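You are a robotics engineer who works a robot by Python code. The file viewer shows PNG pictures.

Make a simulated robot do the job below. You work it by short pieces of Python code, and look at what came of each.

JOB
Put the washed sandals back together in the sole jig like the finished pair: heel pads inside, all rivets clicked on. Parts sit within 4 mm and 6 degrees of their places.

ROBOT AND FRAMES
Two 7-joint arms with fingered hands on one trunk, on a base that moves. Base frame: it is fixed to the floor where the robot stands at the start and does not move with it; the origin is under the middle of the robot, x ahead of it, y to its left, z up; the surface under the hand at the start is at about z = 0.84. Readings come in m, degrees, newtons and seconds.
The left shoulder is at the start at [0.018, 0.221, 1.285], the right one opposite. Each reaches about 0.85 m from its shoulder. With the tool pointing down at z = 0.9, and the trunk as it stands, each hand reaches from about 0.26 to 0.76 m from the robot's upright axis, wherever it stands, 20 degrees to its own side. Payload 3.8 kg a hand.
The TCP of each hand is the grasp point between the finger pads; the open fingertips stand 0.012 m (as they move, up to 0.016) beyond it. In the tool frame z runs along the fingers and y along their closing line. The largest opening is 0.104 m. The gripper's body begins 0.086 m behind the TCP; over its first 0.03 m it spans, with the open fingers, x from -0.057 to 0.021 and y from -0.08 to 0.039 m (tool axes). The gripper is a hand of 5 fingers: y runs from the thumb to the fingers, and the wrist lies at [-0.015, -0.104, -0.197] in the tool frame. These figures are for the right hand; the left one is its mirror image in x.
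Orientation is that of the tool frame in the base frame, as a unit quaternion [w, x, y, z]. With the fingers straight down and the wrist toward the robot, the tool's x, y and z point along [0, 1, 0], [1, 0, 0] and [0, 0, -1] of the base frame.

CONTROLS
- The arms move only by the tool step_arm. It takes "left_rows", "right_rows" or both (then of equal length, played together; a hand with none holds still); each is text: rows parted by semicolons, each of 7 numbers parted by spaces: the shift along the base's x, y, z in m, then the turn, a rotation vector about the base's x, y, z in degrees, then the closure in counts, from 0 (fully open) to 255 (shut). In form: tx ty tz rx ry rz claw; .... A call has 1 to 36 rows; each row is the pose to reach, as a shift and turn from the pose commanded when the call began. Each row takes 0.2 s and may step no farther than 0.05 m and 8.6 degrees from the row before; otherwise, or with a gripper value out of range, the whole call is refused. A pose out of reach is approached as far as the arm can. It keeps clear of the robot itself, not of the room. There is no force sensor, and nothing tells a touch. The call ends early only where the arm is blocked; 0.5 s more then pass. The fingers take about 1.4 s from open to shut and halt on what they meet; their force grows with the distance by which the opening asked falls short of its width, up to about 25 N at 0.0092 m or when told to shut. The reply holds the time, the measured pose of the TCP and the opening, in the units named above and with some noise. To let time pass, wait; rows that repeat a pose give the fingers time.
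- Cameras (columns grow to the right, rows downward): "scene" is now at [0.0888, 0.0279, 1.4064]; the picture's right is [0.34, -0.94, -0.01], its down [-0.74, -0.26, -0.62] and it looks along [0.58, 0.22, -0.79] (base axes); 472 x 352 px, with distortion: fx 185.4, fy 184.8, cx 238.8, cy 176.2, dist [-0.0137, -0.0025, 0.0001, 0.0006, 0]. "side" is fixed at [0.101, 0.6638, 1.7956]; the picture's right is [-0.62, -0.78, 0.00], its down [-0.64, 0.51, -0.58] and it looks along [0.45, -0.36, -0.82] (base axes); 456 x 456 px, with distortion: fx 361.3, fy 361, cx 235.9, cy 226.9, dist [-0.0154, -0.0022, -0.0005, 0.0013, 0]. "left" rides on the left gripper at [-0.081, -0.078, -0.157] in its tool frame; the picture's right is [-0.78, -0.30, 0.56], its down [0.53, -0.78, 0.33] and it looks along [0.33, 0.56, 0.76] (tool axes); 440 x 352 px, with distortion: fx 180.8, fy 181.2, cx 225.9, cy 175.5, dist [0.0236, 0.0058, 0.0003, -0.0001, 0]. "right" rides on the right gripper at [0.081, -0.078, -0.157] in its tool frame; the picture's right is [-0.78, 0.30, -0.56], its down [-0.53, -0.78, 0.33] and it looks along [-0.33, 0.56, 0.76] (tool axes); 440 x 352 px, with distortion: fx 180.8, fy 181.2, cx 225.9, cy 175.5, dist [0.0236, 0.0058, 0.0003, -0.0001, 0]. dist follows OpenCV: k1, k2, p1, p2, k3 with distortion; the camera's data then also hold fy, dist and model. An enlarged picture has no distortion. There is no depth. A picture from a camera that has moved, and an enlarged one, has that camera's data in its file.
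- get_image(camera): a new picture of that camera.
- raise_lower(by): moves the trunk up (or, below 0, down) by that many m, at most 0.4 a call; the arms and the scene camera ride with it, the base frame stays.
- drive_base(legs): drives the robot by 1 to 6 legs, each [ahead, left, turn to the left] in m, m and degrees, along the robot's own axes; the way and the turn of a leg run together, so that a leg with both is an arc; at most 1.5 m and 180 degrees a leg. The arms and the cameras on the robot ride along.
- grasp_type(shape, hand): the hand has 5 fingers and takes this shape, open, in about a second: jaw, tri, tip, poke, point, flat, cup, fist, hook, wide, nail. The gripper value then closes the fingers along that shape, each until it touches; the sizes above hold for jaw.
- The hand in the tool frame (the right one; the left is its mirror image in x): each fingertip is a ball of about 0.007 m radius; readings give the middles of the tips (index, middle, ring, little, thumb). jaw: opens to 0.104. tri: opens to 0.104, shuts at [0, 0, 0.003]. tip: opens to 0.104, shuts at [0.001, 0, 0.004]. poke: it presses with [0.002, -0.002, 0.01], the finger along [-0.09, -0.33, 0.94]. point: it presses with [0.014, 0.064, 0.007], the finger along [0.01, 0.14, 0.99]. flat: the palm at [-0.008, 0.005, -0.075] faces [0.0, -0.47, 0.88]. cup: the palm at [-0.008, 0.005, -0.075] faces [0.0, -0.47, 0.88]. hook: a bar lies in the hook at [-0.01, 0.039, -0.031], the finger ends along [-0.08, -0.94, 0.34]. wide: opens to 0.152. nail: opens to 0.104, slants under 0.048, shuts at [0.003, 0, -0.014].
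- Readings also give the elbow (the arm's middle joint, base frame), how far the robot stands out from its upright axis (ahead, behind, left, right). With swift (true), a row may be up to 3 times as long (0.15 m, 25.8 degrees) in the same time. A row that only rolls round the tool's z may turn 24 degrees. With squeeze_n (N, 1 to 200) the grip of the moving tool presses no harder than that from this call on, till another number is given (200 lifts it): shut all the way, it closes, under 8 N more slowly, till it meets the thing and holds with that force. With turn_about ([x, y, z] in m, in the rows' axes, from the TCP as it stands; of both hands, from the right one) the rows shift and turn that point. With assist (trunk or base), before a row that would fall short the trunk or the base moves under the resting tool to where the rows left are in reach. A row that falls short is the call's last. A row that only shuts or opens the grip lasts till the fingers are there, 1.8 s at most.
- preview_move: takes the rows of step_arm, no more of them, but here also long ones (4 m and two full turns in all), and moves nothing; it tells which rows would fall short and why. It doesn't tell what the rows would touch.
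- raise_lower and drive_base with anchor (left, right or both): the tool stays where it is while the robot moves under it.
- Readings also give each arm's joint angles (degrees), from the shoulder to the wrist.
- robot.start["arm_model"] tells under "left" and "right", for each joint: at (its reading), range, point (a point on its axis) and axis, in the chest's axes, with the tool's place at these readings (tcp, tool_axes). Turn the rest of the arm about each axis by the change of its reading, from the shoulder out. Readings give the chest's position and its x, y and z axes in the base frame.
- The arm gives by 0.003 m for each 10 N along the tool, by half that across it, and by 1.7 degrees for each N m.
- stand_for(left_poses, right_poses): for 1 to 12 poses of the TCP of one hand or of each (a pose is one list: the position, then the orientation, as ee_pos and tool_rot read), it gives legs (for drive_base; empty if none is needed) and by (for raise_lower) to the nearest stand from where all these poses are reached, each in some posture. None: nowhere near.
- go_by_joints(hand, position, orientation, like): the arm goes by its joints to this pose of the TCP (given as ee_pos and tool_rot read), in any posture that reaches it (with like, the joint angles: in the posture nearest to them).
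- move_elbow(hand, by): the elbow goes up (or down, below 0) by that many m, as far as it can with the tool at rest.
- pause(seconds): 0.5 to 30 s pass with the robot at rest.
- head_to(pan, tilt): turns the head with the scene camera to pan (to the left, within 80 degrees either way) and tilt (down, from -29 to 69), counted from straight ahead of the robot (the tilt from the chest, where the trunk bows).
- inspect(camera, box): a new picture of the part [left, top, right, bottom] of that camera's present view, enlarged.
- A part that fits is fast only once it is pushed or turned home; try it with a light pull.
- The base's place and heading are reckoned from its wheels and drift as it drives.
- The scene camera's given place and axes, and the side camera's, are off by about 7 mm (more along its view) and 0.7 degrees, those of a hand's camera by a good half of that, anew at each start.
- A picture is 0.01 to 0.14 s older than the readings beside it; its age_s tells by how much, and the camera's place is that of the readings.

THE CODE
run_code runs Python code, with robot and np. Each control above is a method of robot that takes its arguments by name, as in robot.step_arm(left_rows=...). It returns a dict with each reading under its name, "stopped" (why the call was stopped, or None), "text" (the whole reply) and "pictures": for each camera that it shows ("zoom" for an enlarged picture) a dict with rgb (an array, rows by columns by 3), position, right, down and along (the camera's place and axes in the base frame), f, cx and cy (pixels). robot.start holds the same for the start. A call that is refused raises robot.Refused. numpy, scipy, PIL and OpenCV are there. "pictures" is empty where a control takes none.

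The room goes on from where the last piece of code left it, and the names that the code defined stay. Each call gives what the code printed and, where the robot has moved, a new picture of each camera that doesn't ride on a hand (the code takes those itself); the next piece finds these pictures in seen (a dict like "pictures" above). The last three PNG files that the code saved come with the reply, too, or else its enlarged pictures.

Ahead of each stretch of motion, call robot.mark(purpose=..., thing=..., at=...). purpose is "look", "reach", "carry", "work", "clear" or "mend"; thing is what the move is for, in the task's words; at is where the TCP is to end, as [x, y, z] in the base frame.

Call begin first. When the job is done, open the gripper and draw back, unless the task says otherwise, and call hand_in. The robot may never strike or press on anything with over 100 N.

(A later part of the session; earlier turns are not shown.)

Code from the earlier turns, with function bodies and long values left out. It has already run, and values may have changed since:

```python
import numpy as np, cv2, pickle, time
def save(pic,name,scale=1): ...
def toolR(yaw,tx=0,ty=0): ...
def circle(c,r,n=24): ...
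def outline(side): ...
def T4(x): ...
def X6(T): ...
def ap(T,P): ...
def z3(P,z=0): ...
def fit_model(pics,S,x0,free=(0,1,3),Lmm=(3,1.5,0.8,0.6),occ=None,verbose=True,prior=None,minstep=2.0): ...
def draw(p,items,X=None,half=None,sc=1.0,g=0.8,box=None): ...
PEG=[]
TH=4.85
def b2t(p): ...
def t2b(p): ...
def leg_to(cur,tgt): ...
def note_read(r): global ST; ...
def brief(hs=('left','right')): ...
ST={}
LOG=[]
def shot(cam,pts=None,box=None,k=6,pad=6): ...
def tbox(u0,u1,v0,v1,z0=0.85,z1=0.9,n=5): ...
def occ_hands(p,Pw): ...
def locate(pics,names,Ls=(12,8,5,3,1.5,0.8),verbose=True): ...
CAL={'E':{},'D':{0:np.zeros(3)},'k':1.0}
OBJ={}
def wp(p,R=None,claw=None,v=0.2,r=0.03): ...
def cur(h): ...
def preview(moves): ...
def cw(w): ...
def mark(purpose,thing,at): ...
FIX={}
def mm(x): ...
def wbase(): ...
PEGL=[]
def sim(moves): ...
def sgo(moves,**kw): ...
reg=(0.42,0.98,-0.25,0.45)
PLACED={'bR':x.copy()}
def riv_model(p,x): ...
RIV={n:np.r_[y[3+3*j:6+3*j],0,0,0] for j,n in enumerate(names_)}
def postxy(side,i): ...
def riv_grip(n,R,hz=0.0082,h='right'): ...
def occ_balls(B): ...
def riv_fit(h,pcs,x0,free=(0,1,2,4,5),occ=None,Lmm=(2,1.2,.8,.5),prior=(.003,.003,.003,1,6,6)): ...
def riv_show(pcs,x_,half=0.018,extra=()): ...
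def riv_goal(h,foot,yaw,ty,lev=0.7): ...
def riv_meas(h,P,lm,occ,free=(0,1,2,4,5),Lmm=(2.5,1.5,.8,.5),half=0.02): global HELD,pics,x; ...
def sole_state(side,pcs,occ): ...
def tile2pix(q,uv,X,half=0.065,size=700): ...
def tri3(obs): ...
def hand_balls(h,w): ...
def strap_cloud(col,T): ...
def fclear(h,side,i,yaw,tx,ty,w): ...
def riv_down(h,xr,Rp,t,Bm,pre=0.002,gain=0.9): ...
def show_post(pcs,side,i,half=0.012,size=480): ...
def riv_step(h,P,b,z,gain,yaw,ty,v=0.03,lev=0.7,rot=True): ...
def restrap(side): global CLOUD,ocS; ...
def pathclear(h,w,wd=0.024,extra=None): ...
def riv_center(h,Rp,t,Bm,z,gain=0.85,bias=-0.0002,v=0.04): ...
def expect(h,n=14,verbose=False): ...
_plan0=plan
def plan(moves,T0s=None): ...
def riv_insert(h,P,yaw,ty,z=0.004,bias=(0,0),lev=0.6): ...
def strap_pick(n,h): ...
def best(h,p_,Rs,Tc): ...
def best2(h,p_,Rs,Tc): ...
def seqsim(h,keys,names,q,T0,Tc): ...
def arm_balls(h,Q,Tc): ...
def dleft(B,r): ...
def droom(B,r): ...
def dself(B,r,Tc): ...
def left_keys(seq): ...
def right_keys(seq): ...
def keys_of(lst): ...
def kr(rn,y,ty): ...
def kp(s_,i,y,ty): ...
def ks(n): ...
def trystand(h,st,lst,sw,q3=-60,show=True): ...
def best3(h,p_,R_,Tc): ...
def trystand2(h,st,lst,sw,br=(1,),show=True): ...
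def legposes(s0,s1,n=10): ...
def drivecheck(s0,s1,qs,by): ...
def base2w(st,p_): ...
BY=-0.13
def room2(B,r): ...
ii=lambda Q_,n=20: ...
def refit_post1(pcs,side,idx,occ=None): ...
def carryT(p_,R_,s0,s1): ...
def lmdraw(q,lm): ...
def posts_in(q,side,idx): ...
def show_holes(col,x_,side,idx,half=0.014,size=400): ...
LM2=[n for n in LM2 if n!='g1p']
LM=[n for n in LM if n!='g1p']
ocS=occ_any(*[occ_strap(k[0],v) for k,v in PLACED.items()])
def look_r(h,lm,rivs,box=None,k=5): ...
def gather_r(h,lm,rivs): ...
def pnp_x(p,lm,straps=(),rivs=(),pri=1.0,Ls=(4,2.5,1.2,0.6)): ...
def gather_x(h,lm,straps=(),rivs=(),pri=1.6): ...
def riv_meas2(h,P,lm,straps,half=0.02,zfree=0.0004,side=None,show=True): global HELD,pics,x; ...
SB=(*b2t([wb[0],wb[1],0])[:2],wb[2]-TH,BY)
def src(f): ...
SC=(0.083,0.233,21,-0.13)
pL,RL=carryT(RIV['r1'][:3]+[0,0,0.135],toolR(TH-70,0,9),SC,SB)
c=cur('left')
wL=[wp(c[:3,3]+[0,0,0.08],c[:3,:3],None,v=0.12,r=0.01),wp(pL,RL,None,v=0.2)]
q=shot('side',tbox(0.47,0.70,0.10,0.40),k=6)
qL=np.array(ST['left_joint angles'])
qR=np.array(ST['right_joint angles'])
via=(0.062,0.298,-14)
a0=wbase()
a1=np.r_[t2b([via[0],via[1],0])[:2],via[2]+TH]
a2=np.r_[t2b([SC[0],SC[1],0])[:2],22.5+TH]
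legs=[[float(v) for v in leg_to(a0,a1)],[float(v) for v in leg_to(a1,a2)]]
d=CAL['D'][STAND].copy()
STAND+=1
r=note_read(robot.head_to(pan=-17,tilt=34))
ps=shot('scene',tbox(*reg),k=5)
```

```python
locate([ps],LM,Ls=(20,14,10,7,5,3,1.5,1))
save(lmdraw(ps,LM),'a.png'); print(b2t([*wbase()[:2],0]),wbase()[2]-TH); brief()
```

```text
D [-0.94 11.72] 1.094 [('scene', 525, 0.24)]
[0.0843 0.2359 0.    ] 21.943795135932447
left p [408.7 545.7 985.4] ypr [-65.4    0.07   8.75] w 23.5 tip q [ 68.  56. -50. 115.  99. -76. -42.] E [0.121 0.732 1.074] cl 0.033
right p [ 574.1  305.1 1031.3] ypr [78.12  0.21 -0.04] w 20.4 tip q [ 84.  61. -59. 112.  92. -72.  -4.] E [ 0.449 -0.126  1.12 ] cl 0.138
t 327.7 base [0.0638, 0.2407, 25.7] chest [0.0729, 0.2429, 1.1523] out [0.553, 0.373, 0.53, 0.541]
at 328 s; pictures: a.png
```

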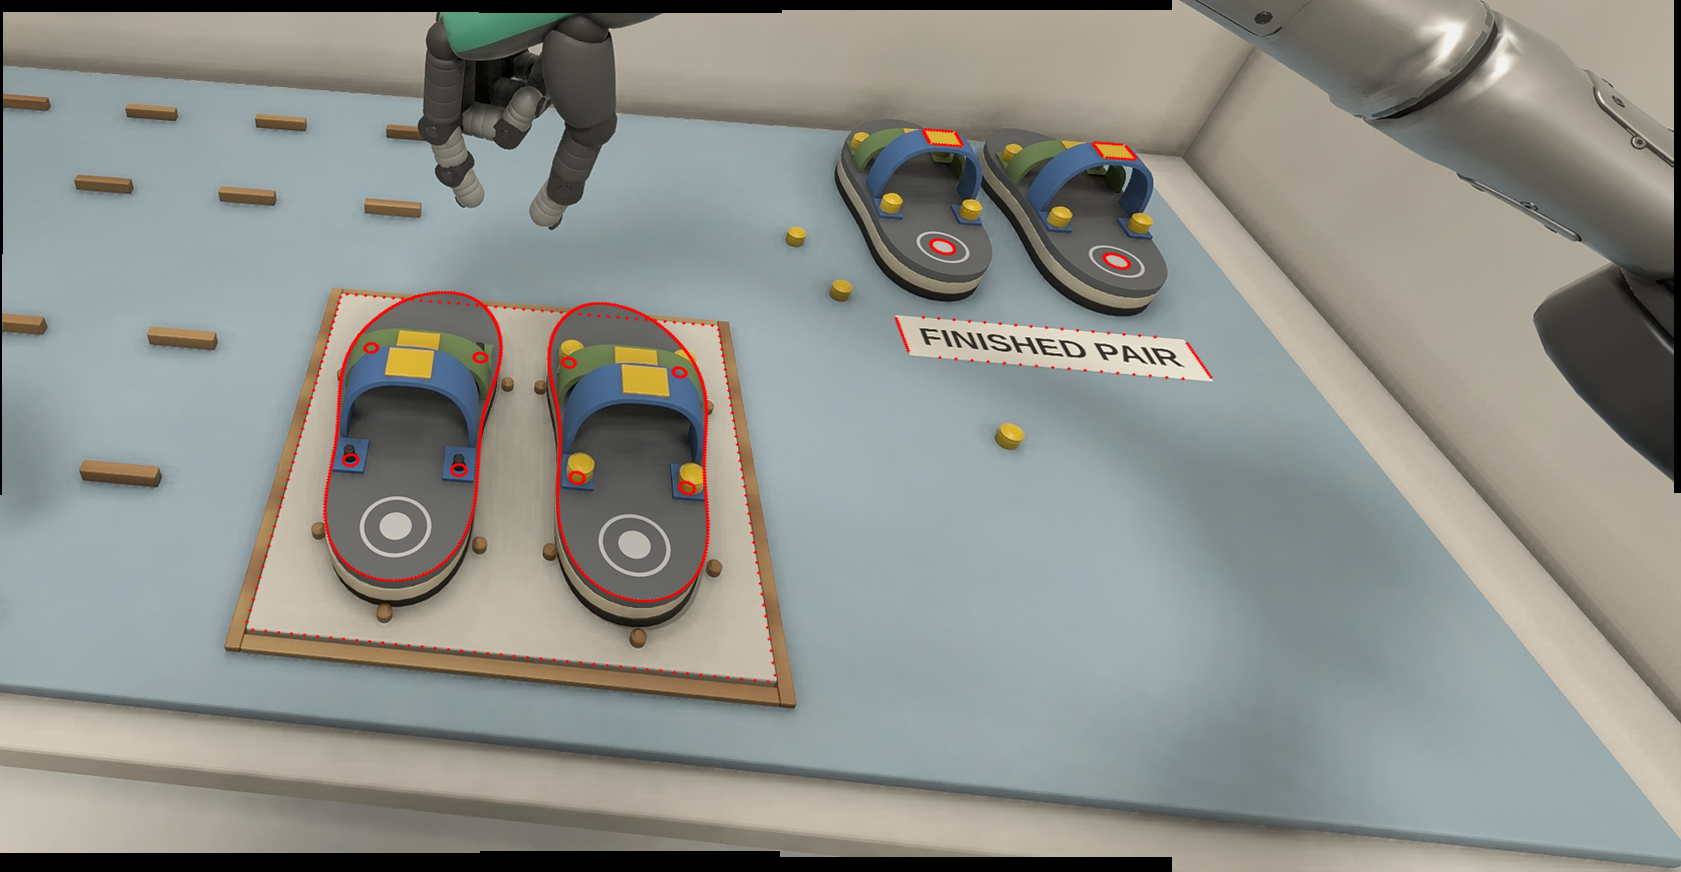

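```python
for k,v in OBJ.items():
    x_=v['x']; print(k,(b2t(x_[:3])*1000).round(1),(x_[3]-TH).round(2),np.round(x_[4:],2))
print({k:((b2t(v[:3])*1000).round(1).tolist(),round(v[3]-TH,2)) for k,v in PLACED.items()})
pics=gather_x('right',LM2,[])
for q in pics: print(q['rgb'].shape if 'rgb' in q else q.keys())
save(lmdraw(pics[0],LM),'a.png')
save(lmdraw(pics[2],LM),'b.png')
```

```text
insL [543.7 312.  884.7] 0.18 [0. 0.]
insR [546.2 189.2 884.6] 0.13 [0. 0.]
midL [543.3 312.9 876.5] 0.08 [0. 0.]
midR [546.7 188.9 876.8] -1.63 [0. 0.]
outL [543.9 312.7 866.6] 0.18 [0. 0.]
outR [546.  188.8 866.7] 0.13 [0. 0.]
jigL [544.5 311.9 859.4] 0.01 [0. 0.]
jigR [544.6 187.  859.4] 0.09 [0. 0.]
b1p [813.3 207.9 903.5] -15.5 [0. 0.]
b2p [867.4  93.4 903.5] 9.3 [0. 0.]
g1p [ 669.4 -160.1  883.7] -20.24 [0. 0.]
g2p [ 496.9 -230.9  883.7] 89.68 [0. 0.]
f1p [855.2 -47.4 929.8] 90.19 [0. 0.]
f2p [ 855.4 -172.3  929.8] 90.43 [0. 0.]
logoF1 [790.4 -48.1 877.6] -4.85 [0. 0.]
logoF2 [ 790.6 -172.   877.6] -4.85 [0. 0.]
label [ 720.6 -110.1  851.4] 0.03 [0. 0.]
r1 [452.8 514.  862.3] -4.85 [0. 0.]
r2 [558.  -29.7 862.7] -4.85 [0. 0.]
r3 [630.4 -50.6 862.6] -4.85 [0. 0.]
r4 [692.6  92.  862.5] -4.85 [0. 0.]
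r5 [739.4 153.5 862.5] -4.85 [0. 0.]
plate [580.4 249.4 858.3] 0.06 [0. 0.]
pad1 [680.5 -26.1 860.6] -4.85 [0. 0.]
pad2 [ 589.9 -161.2  860.3] -4.85 [0. 0.]
{'bR': ([572.3, 189.5, 884.9], np.float64(-179.73)), 'gR': ([607.6, 189.4, 885.4], np.float64(-0.99)), 'bL': ([569.7, 312.8, 884.8], np.float64(-179.02)), 'gL': ([605.4, 313.0, 885.3], np.float64(0.11))}
pnp right [0.05 0.02 0.09] [-0.82  1.63 -0.79] n 132 in 132 med 0.11
right true [ 572.23  318.14 1030.52] [79.17  0.13  0.01]
pnp scene [-0.01  0.01 -0.01] [-0.35  0.48  0.37] n 359 in 359 med 0.18
pnp side [-0.01  0.01  0.05] [-0.09 -0.16 -0.18] n 158 in 158 med 0.12
(1722, 2029, 3)
(1064, 2001, 3)
(1430, 1717, 3)
at 328 s; pictures: b.png
```

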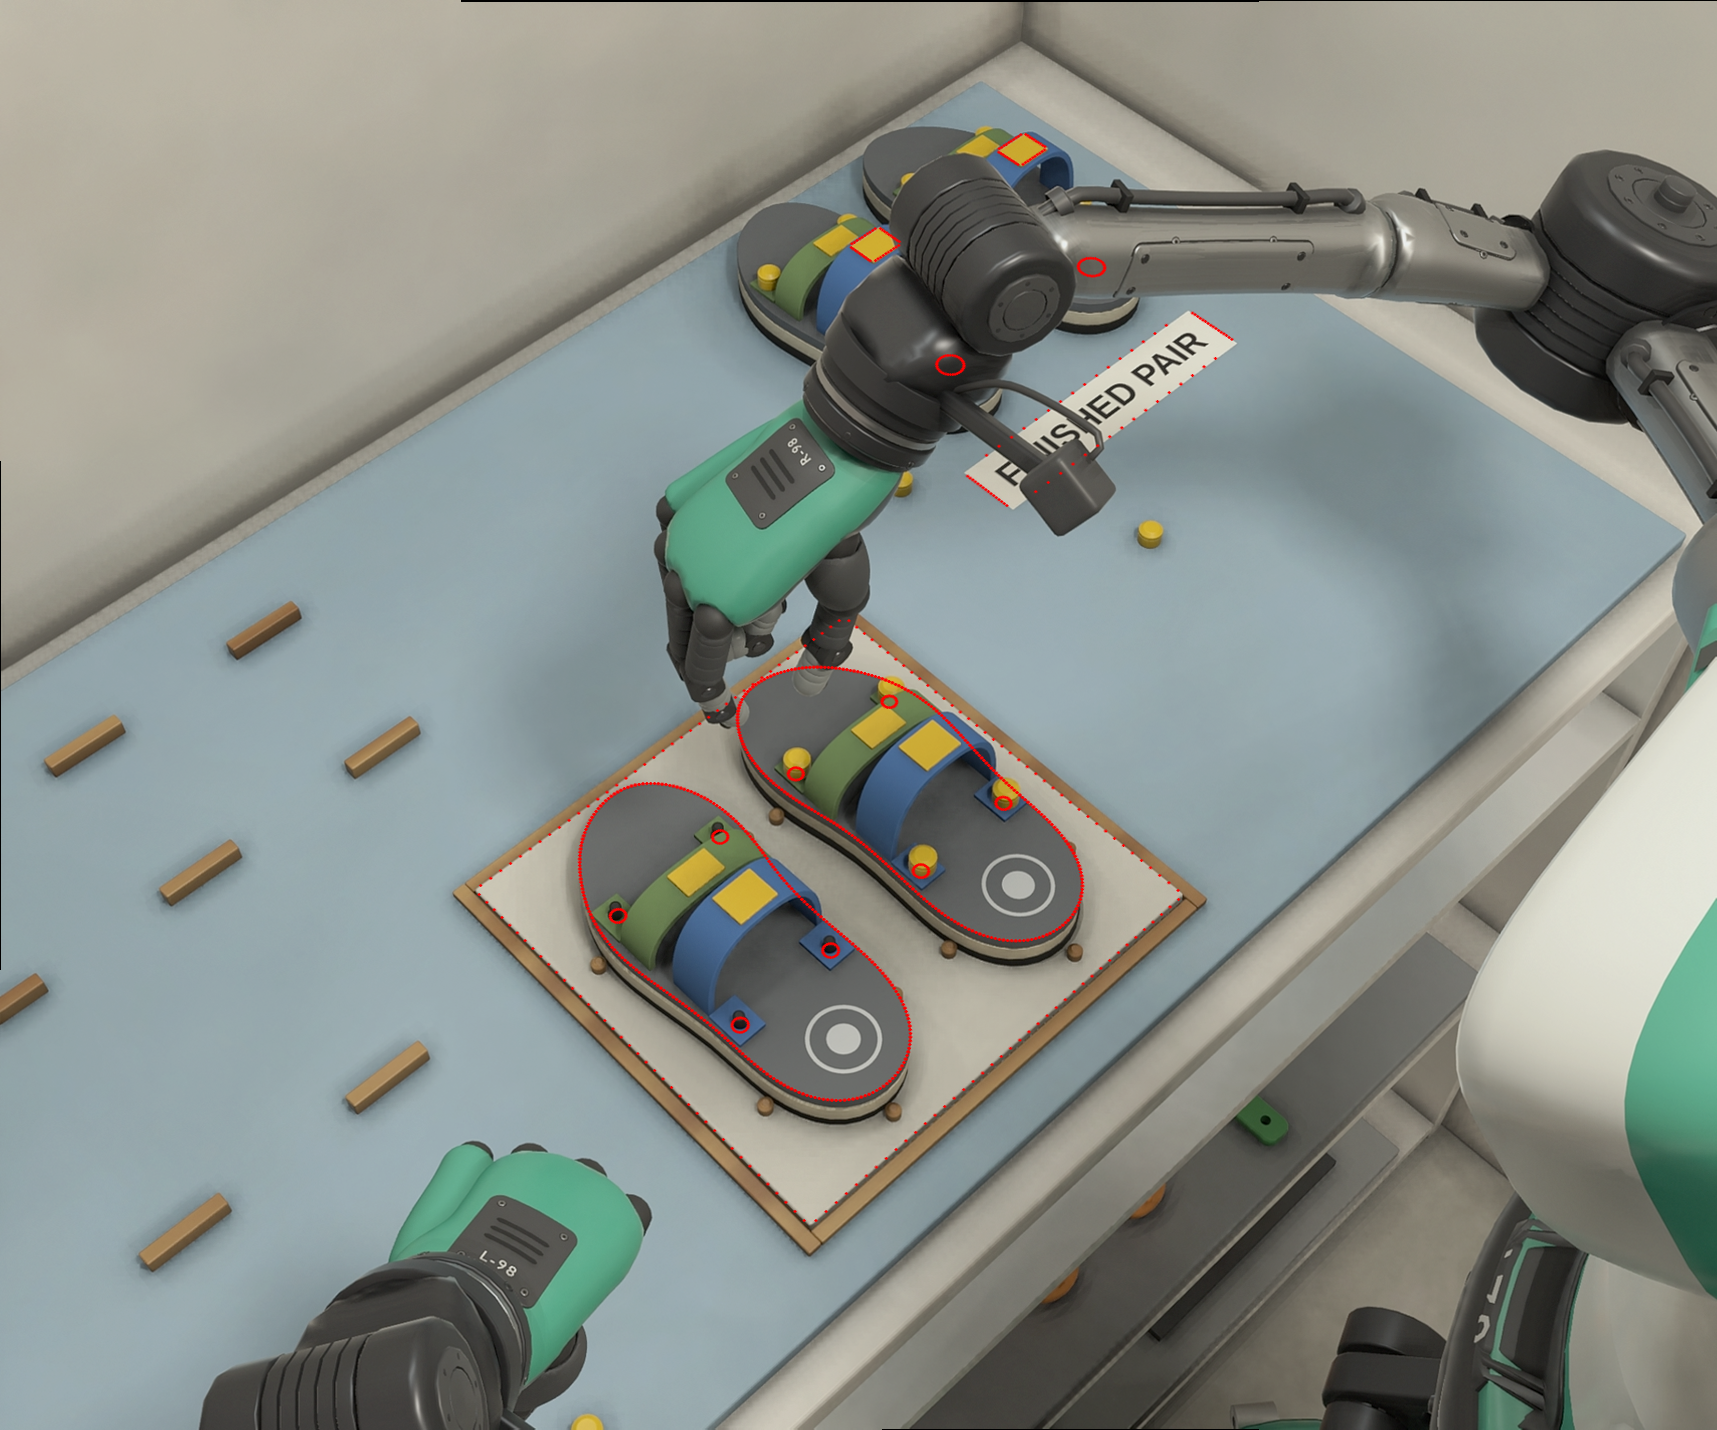

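```python
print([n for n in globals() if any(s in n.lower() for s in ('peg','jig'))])
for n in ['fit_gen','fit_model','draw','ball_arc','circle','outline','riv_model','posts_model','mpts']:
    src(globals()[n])
save(lmdraw(pics[0],LM),'a.png')
```

```text
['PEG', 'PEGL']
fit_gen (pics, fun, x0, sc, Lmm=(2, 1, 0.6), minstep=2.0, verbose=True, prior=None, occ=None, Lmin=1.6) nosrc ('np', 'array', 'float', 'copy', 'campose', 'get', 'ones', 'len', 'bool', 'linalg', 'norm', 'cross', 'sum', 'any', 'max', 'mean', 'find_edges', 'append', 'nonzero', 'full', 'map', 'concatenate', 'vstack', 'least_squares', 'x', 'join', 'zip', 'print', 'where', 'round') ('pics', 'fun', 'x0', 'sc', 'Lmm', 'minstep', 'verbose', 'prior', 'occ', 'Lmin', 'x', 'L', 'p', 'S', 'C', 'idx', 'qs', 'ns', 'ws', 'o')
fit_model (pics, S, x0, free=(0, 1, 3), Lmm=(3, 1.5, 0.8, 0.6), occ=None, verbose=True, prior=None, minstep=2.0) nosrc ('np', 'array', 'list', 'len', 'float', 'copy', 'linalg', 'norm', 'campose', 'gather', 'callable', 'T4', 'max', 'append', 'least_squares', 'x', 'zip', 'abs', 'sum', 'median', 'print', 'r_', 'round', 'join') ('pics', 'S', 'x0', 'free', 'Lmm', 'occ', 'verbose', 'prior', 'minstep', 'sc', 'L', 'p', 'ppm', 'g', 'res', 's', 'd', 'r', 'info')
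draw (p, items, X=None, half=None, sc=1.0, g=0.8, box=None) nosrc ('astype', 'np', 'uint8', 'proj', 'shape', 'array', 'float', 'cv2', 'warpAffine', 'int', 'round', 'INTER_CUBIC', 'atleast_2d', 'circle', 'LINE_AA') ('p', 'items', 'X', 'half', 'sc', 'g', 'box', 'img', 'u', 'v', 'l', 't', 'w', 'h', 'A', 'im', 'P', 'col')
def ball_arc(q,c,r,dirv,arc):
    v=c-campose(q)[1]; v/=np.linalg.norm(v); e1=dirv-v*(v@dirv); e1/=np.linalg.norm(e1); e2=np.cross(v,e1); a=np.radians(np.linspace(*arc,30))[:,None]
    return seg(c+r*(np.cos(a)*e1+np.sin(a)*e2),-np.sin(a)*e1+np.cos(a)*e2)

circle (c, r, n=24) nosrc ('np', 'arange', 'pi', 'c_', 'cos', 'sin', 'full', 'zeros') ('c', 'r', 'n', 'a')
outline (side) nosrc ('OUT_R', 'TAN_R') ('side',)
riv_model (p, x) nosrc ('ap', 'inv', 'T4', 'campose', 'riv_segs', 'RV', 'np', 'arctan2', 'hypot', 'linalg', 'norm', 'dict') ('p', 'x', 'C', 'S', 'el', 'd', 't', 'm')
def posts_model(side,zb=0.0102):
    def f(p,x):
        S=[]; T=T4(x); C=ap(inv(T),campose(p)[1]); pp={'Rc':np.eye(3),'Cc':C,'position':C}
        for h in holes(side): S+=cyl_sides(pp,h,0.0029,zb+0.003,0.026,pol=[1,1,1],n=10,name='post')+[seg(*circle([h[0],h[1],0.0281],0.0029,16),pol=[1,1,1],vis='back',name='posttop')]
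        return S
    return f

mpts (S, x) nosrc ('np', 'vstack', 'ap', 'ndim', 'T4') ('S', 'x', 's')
at 328 s; pictures: none, as the robot has not moved
```

```python
print(PEG); print(PEGL)
print(OBJ['jigR'].keys(), OBJ['outR'].keys())
save(cv2.resize(lmdraw(pics[0],LM),None,fx=0.8,fy=0.8),'c.png')
```

```text
[array([0.6672, 0.3584, 0.8617, 0.004 ]), array([0.5955, 0.4186, 0.8618, 0.004 ]), array([0.6089, 0.316 , 0.8617, 0.004 ]), array([0.4829, 0.4009, 0.8619, 0.0041]), array([0.4908, 0.3146, 0.8614, 0.0041]), array([0.4427, 0.3552, 0.862 , 0.0041]), array([0.6753, 0.2634, 0.8617, 0.004 ]), array([0.6107, 0.2953, 0.8616, 0.004 ]), array([0.6148, 0.1919, 0.8618, 0.004 ]), array([0.494 , 0.2769, 0.8616, 0.004 ]), array([0.5009, 0.1904, 0.8616, 0.004 ]), array([0.4535, 0.2289, 0.8617, 0.004 ])]
[array([0.112 , 0.0475, 0.0065]), array([0.0459, 0.1132, 0.0065]), array([0.0505, 0.0104, 0.0065]), array([-0.0674,  0.1051,  0.0064]), array([-0.0669,  0.0188,  0.0064]), array([-0.1111,  0.0631,  0.0064]), array([ 0.1119, -0.0475,  0.0065]), array([ 0.0505, -0.0103,  0.0064]), array([ 0.0459, -0.1132,  0.0064]), array([-0.0669, -0.0188,  0.0064]), array([-0.0674, -0.105 ,  0.0063]), array([-0.1111, -0.063 ,  0.0065])]
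dict_keys(['x', 'S']) dict_keys(['x', 'S'])
at 328 s; pictures: c.png
```

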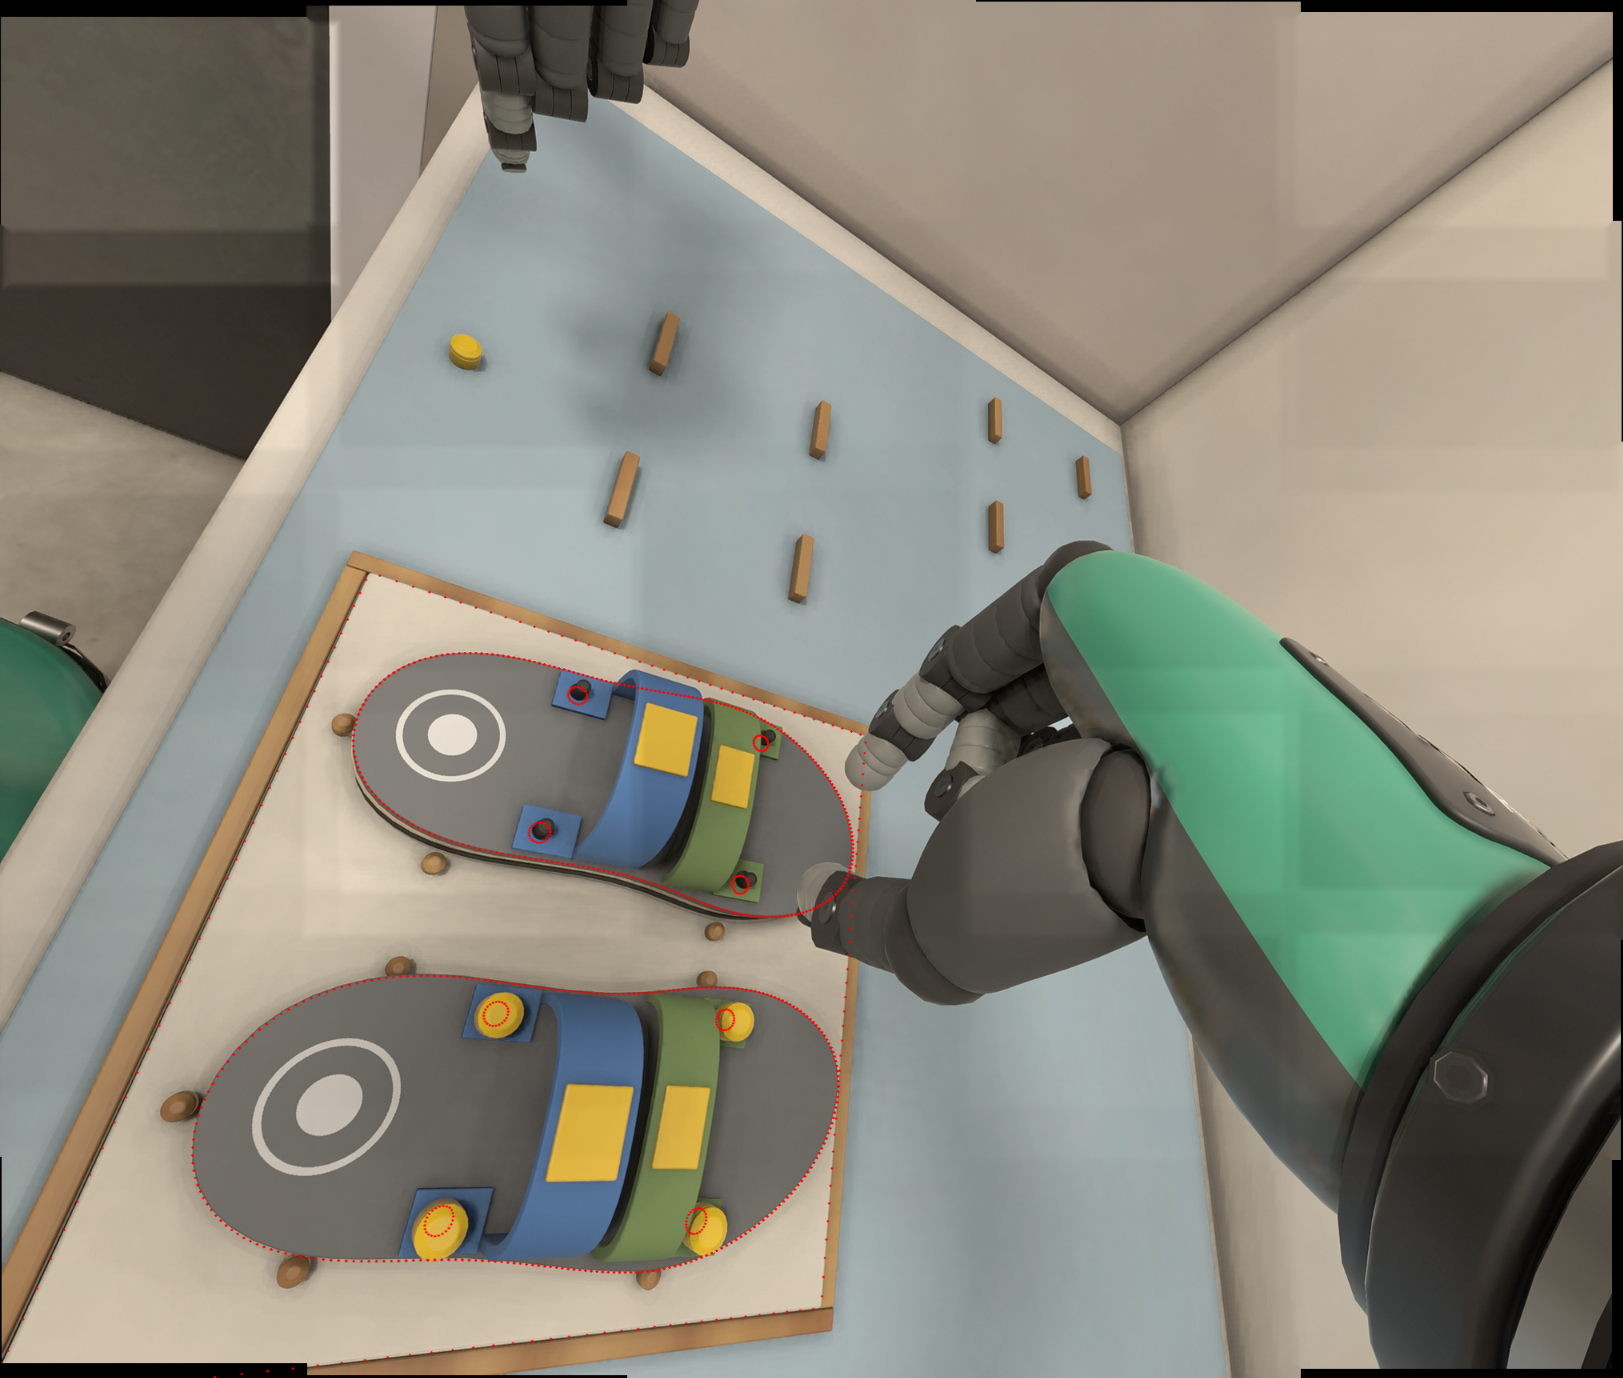

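```python
def dense(side):
    o=outline(side); o=o[0] if isinstance(o,tuple) else o
    o=np.vstack([o,o[:1]]); return np.vstack([np.linspace(o[i],o[i+1],8,endpoint=False) for i in range(len(o)-1)])
PW=ap(T4(OBJ['plate']['x']),np.array(PEGL))
print((b2t(PW)*1000).round(1).tolist()); print((b2t(np.array(PEG)[:,:3])*1000).round(1).tolist())
for s_,sl in(('L',slice(0,6)),('R',slice(6,12))):
    for k in('jig','out','ins'):
        O=ap(T4(OBJ[k+s_]['x']),z3(dense(s_),0))[:,:2]
        print(k+s_,[round(float(np.linalg.norm(O-p_[:2],axis=1).min()*1000-4),1) for p_ in PW[sl]])
for s_ in 'RL':
    xi,d=sole_state(s_,pics,ocS); print(s_,(b2t(xi[:3])*1000).round(1),round(xi[3]-TH,2),xi[4:].round(2))
out=[draw(q,[(np.vstack([circle(p_,0.004,16)[0] for p_ in np.array(PEG)[:,:3]]),(255,0,0))],X=t2b([0.545,0.25,0.87]),half=520 if i==0 else 330,sc=1.0 if i==0 else 1.58) for i,q in enumerate(pics[:2])]
save(np.hstack([cv2.resize(o,(1000,1000)) for o in out]),'a.png')
```

```text
[[692.3, 297.1, 864.8], [626.2, 362.7, 864.8], [630.9, 259.9, 864.9], [512.9, 354.5, 864.7], [513.5, 268.2, 864.7], [469.3, 312.4, 864.8], [692.4, 202.1, 864.8], [630.9, 239.2, 864.8], [626.4, 136.3, 864.7], [513.5, 230.6, 864.7], [513.1, 144.3, 864.7], [469.4, 186.3, 864.8]]
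[[695.2, 300.7, 861.7], [628.8, 366.7, 861.8], [633.5, 263.4, 861.7], [515.1, 358.6, 861.9], [515.6, 272.0, 861.4], [471.2, 316.5, 862.0], [695.2, 205.3, 861.7], [633.5, 242.6, 861.6], [628.8, 139.2, 861.8], [515.6, 234.2, 861.6], [515.2, 147.4, 861.6], [471.3, 189.7, 861.7]]
jigL [1.6, 1.6, 1.5, 1.5, 1.3, 1.5]
outL [2.3, 0.6, 2.6, 0.6, 2.0, 0.9]
insL [2.4, 1.4, 1.8, 1.3, 1.2, 0.7]
jigR [1.6, 1.4, 1.7, 1.2, 1.6, 1.5]
outR [0.1, -0.3, 3.2, -0.2, 3.5, 3.0]
insR [-0.2, -0.7, 3.6, -0.6, 4.0, 3.2]
[527.94 235.15 885.03   4.81   0.26   0.19] right n=240 in=223 med=0.27 | scene n=204 in=198 med=0.19 | side n=176 in=167 med=0.18
insole at the posts moved [[-0.2, 0.4, 0.6], [-0.4, 0.4, 0.3], [-0.2, 0.2, 0.3], [-0.4, 0.2, 0.0]]
R [545.9 189.7 885. ] -0.04 [0.26 0.19]
[515.13 356.99 884.85   5.13  -0.25   0.11] right n=156 in=124 med=0.22 | scene n=205 in=203 med=0.17 | side n=215 in=197 med=0.23
insole at the posts moved [[-0.3, 0.2, 0.0], [-0.2, 0.2, 0.3], [-0.3, 0.3, -0.1], [-0.2, 0.3, 0.2]]
L [543.5 312.2 884.8] 0.28 [-0.25  0.11]
at 328 s; pictures: a.png
```

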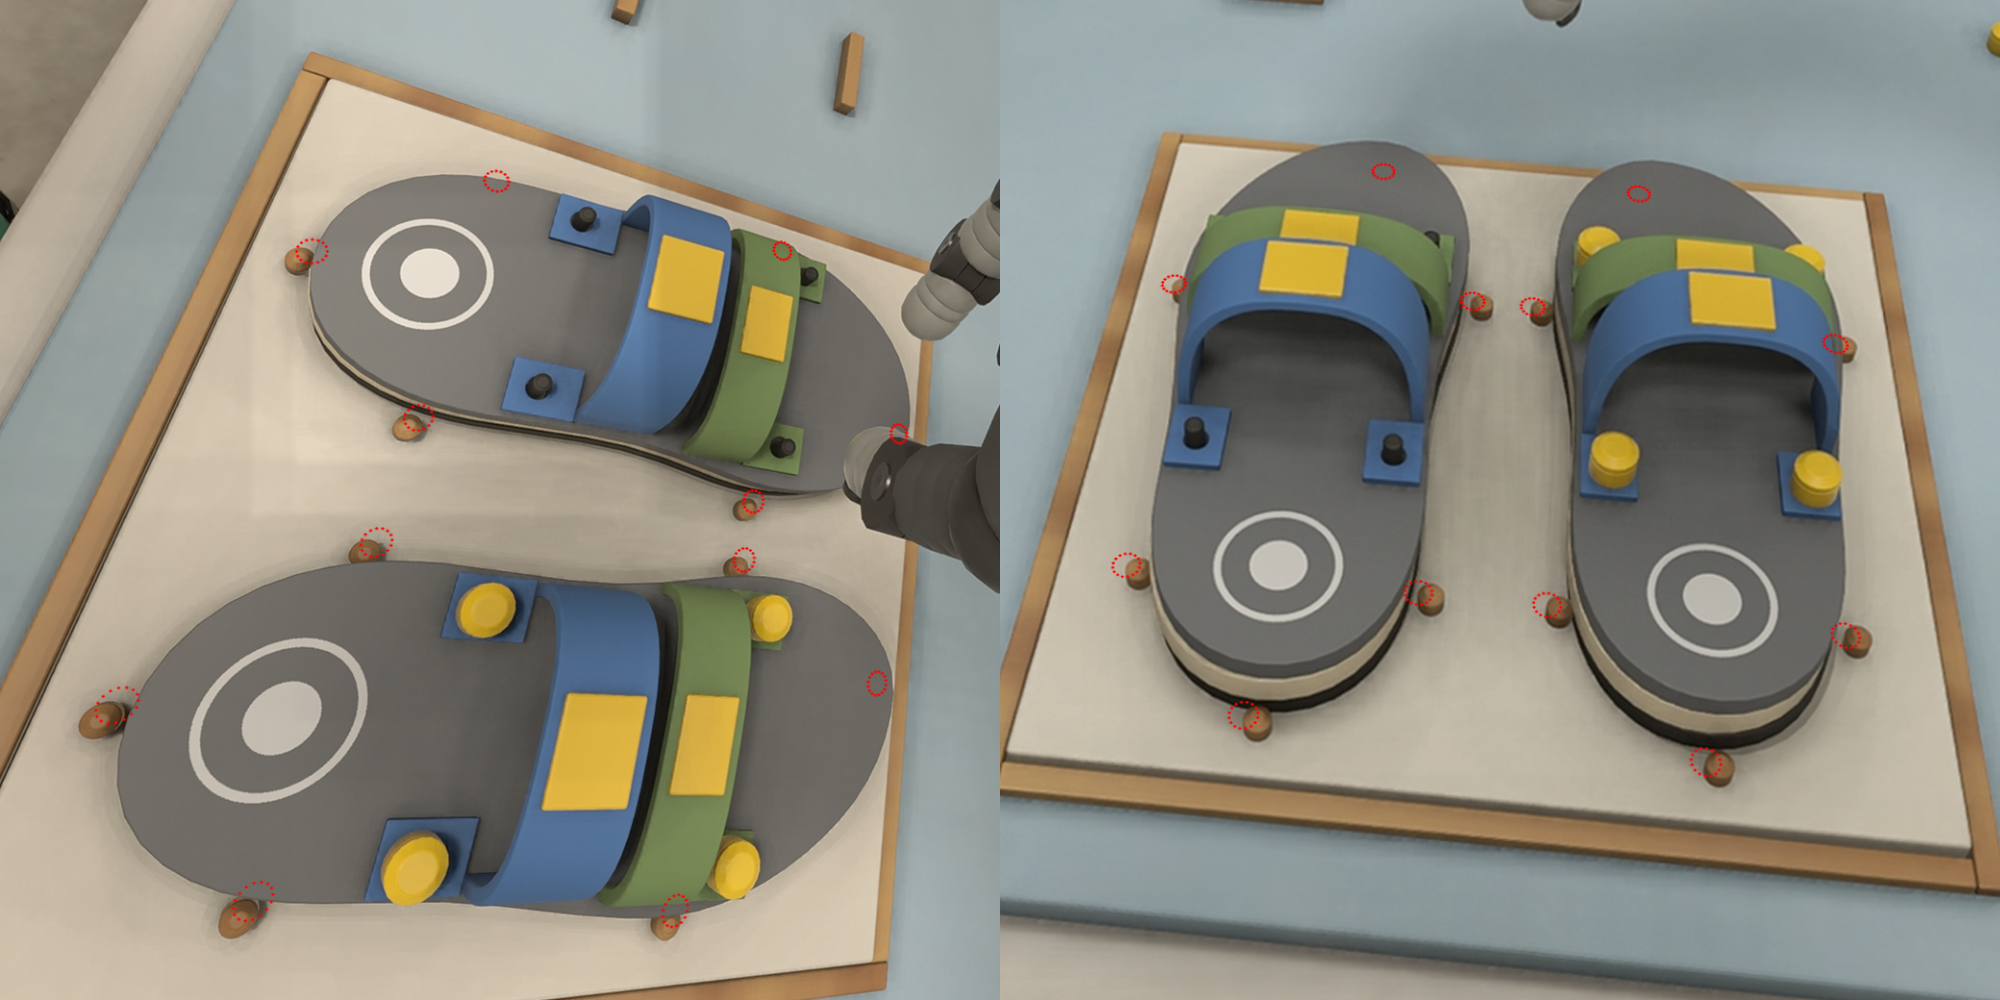

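```python
for s_ in 'RL':
    xi,d=sole_state(s_,pics,ocS); OBJ['ins'+s_]['x'][[0,1,3]]=xi[[0,1,3]]
refit_post1(pics,'L',[0,1,2,3]); restrap('L')
print([(b2t(postxy('L',i))*1000).round(1).tolist() for i in range(4)])
for n in ['r1','r3','r6','r7']:
    xr=fit_model(pics,riv_model,RIV[n],free=(0,1),Lmm=(2,1.2,.8,.5),occ=occ_hands); print(n,mm(xr-RIV[n])); RIV[n]=xr
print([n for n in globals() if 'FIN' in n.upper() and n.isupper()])
save(show_post(pics,'L',1),'a.png')
```

```text
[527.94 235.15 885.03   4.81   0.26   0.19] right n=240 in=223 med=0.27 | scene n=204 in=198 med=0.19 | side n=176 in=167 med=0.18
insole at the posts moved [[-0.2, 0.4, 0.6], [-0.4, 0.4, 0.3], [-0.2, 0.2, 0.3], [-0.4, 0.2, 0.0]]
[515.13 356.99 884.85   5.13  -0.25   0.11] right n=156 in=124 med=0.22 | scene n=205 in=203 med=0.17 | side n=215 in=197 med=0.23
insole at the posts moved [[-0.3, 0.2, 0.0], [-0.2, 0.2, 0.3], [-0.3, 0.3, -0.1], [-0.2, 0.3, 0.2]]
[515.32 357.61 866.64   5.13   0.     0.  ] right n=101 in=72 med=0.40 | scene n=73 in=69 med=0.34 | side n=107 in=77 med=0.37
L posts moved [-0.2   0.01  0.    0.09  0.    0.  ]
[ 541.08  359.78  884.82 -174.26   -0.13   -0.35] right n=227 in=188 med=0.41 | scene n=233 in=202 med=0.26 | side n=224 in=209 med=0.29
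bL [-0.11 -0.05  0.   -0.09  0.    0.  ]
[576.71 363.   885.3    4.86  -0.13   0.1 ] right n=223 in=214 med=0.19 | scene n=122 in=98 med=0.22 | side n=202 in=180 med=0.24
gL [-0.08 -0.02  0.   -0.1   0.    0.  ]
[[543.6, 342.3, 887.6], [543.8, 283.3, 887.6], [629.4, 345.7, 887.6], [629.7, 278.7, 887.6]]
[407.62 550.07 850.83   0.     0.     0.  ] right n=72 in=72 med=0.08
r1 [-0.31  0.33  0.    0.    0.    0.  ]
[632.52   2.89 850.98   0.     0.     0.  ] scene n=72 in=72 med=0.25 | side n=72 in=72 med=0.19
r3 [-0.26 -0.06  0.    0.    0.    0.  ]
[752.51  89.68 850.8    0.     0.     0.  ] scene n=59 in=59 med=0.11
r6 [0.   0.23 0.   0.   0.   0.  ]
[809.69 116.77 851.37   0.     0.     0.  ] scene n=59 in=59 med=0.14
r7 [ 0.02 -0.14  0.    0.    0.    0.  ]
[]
at 328 s; pictures: a.png
```

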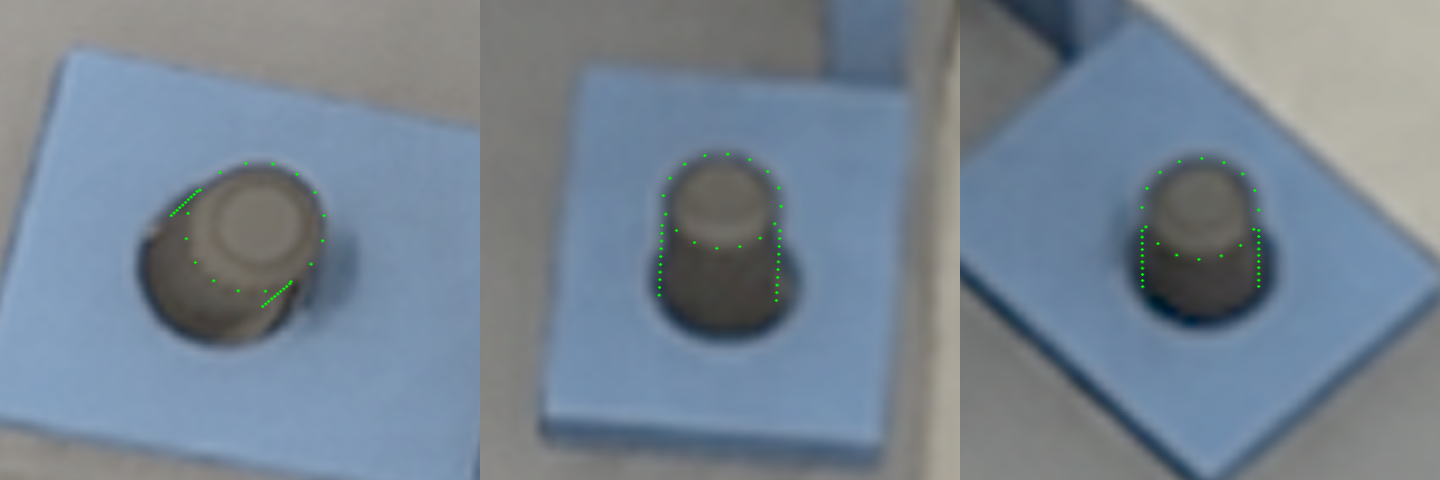

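```python
pl_=gather_x('left',LM,['bL','bR'],['r1'])
# cloud of the finished pair: copy of the left/right sandals moved by their blue patches
def fincloud():
    out=[]
    for s_,f_ in(('L','f1p'),('R','f2p')):
        pts=[strap_cloud(c_,T4(PLACED[c_+s_])) for c_ in 'bg']; o=dense(s_)[::4]
        pts+=[ap(T4(OBJ['ins'+s_]['x']),z3(o.mean(0)+(o-o.mean(0))*f,0)) for f in(1,.7,.4)]
        d=OBJ[f_]['x'][:3]-np.r_[PLACED['b'+s_][:2],0.938]; out.append(np.vstack(pts)+d)
    return np.vstack(out)
FINC=fincloud()
RpL=toolR(TH-70,0,9); gL=riv_grip('r1',RpL,h='left')
RpR=toolR(TH+28,0,3); gR=riv_grip('r7',RpR,h='right')
wL=[wp(gL+[0,0,0.06],RpL,cw(0.023),v=0.12,r=0.02),wp(gL+[0,0,0.013],RpL,cw(0.023),v=0.08)]
cR=cur('right')
wR=[wp(gR+[0,0,0.125],RpR,cw(0.023),v=0.25,r=0.05),wp(gR+[0,0,0.05],RpR,cw(0.023),v=0.15,r=0.01),wp(gR+[0,0,0.013],RpR,cw(0.023),v=0.08)]
sim({'left':wL,'right':wR}); pathclear('right',wR,0.023,FINC); preview({'left':wL,'right':wR})
save(cv2.resize(lmdraw(pl_[0],LM),None,fx=0.6,fy=0.6),'a.png')
```

```text
pnp left [0.02 0.02 0.06] [ 0.35 -0.01 -0.74] n 1156 in 1092 med 0.31
left true [403.4  553.62 984.64] [-64.37   0.09   8.76]
pnp scene [-0.    0.01 -0.01] [-0.45  0.37  0.36] n 1265 in 1208 med 0.25
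pnp side [0.   0.01 0.03] [-0.29  0.11 -0.14] n 1095 in 1025 med 0.30
Traceback (most recent call last):
  File "code283", line 16, in <module>
    sim({'left':wL,'right':wR}); pathclear('right',wR,0.023,FINC); preview({'left':wL,'right':wR})
    ~~~^^^^^^^^^^^^^^^^^^^^^^^^
  File "code55", line 10, in sim
    pl=plan(moves); ok=True
  File "code210", line 16, in plan
    return _plan0(moves,T0s if T0s is not None else {h:expect(h) for h in moves})
TypeError: dense() takes 1 positional argument but 3 were given
at 328 s; pictures: 8586_zoom.png, 8587_zoom.png, 8588_zoom.png
```

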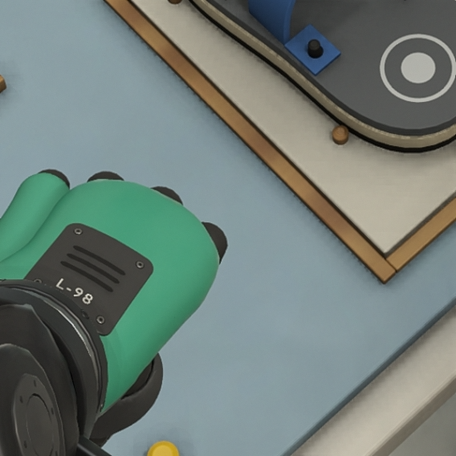

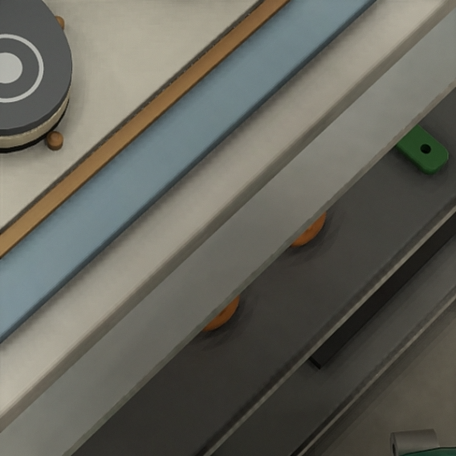

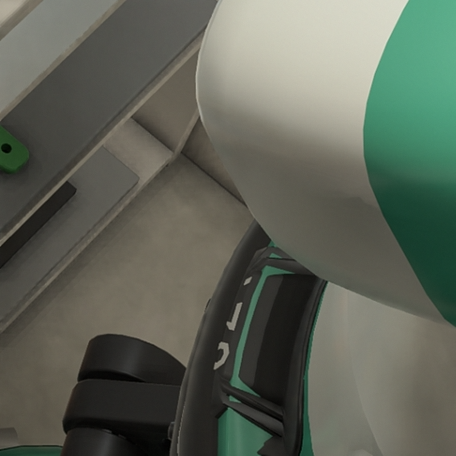

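```python
import gc,dis,types,linecache
outl_dense=dense
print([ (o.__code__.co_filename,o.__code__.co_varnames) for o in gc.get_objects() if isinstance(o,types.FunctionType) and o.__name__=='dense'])
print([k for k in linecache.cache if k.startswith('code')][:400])
def gl(co):
    s={i.argval for i in dis.get_instructions(co) if i.opname in('LOAD_GLOBAL','LOAD_NAME')}
    for c_ in co.co_consts:
        if isinstance(c_,types.CodeType): s|=gl(c_)
    return s
mine={'src','via','legs','a0','a1','a2','ps','PW','O','out','n','k','v','d','c','q','r','xi','pl','pl_','QL','qL','qR','wL','wR','gL','gR','cR','RL','pL','sl','s_','x_','fincloud','FINC','dense','gl','mine','SC','xr','RpL','RpR'}
for n_,f_ in list(globals().items()):
    if isinstance(f_,types.FunctionType) and f_.__code__.co_filename.startswith('code'):
        u_=gl(f_.__code__)&mine
        if u_: print(n_,f_.__code__.co_filename,u_)
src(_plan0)
```

```text
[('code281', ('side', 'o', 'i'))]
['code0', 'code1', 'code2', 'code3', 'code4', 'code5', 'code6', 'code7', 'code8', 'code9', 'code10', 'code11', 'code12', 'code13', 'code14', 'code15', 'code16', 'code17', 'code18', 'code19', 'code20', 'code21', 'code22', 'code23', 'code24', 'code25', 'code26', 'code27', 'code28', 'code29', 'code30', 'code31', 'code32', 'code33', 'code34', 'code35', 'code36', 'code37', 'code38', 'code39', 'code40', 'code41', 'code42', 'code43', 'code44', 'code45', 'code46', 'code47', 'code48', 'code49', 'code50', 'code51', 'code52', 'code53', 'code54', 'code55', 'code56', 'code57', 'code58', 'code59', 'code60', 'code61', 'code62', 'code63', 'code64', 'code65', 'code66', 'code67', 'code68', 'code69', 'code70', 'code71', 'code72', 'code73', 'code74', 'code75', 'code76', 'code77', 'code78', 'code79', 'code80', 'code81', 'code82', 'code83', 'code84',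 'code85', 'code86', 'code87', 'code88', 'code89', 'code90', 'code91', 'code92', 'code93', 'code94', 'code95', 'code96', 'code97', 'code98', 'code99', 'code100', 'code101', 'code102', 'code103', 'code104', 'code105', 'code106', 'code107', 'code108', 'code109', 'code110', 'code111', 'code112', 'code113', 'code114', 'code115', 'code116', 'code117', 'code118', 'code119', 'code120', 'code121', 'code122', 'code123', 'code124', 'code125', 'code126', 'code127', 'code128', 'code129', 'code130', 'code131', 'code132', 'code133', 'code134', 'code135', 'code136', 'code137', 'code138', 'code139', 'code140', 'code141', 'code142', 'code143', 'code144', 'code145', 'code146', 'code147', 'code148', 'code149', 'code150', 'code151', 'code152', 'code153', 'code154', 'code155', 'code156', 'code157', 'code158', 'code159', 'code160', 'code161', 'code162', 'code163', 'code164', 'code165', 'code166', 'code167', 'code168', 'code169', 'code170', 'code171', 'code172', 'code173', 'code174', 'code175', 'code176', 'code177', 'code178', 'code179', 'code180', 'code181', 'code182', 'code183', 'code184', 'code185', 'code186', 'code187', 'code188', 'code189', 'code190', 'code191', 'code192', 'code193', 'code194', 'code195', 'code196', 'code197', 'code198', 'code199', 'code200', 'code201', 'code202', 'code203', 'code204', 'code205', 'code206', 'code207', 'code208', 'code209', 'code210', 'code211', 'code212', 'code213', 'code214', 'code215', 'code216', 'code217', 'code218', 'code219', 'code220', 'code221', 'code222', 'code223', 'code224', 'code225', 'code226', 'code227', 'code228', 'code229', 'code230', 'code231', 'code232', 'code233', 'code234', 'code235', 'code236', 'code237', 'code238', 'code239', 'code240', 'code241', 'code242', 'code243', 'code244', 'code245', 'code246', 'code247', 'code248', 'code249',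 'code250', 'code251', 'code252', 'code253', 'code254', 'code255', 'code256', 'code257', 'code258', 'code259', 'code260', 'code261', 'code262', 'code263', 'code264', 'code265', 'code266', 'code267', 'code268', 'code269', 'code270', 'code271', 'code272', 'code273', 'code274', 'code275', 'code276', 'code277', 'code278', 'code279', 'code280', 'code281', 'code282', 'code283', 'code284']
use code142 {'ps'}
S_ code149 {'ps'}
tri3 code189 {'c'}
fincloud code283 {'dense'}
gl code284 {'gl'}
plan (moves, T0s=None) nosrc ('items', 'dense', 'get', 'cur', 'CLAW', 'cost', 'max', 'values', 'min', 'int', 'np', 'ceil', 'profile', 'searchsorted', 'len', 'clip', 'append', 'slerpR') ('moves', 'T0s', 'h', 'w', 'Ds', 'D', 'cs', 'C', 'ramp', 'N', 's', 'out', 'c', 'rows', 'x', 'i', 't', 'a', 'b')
at 328 s; pictures: none, as the robot has not moved
```

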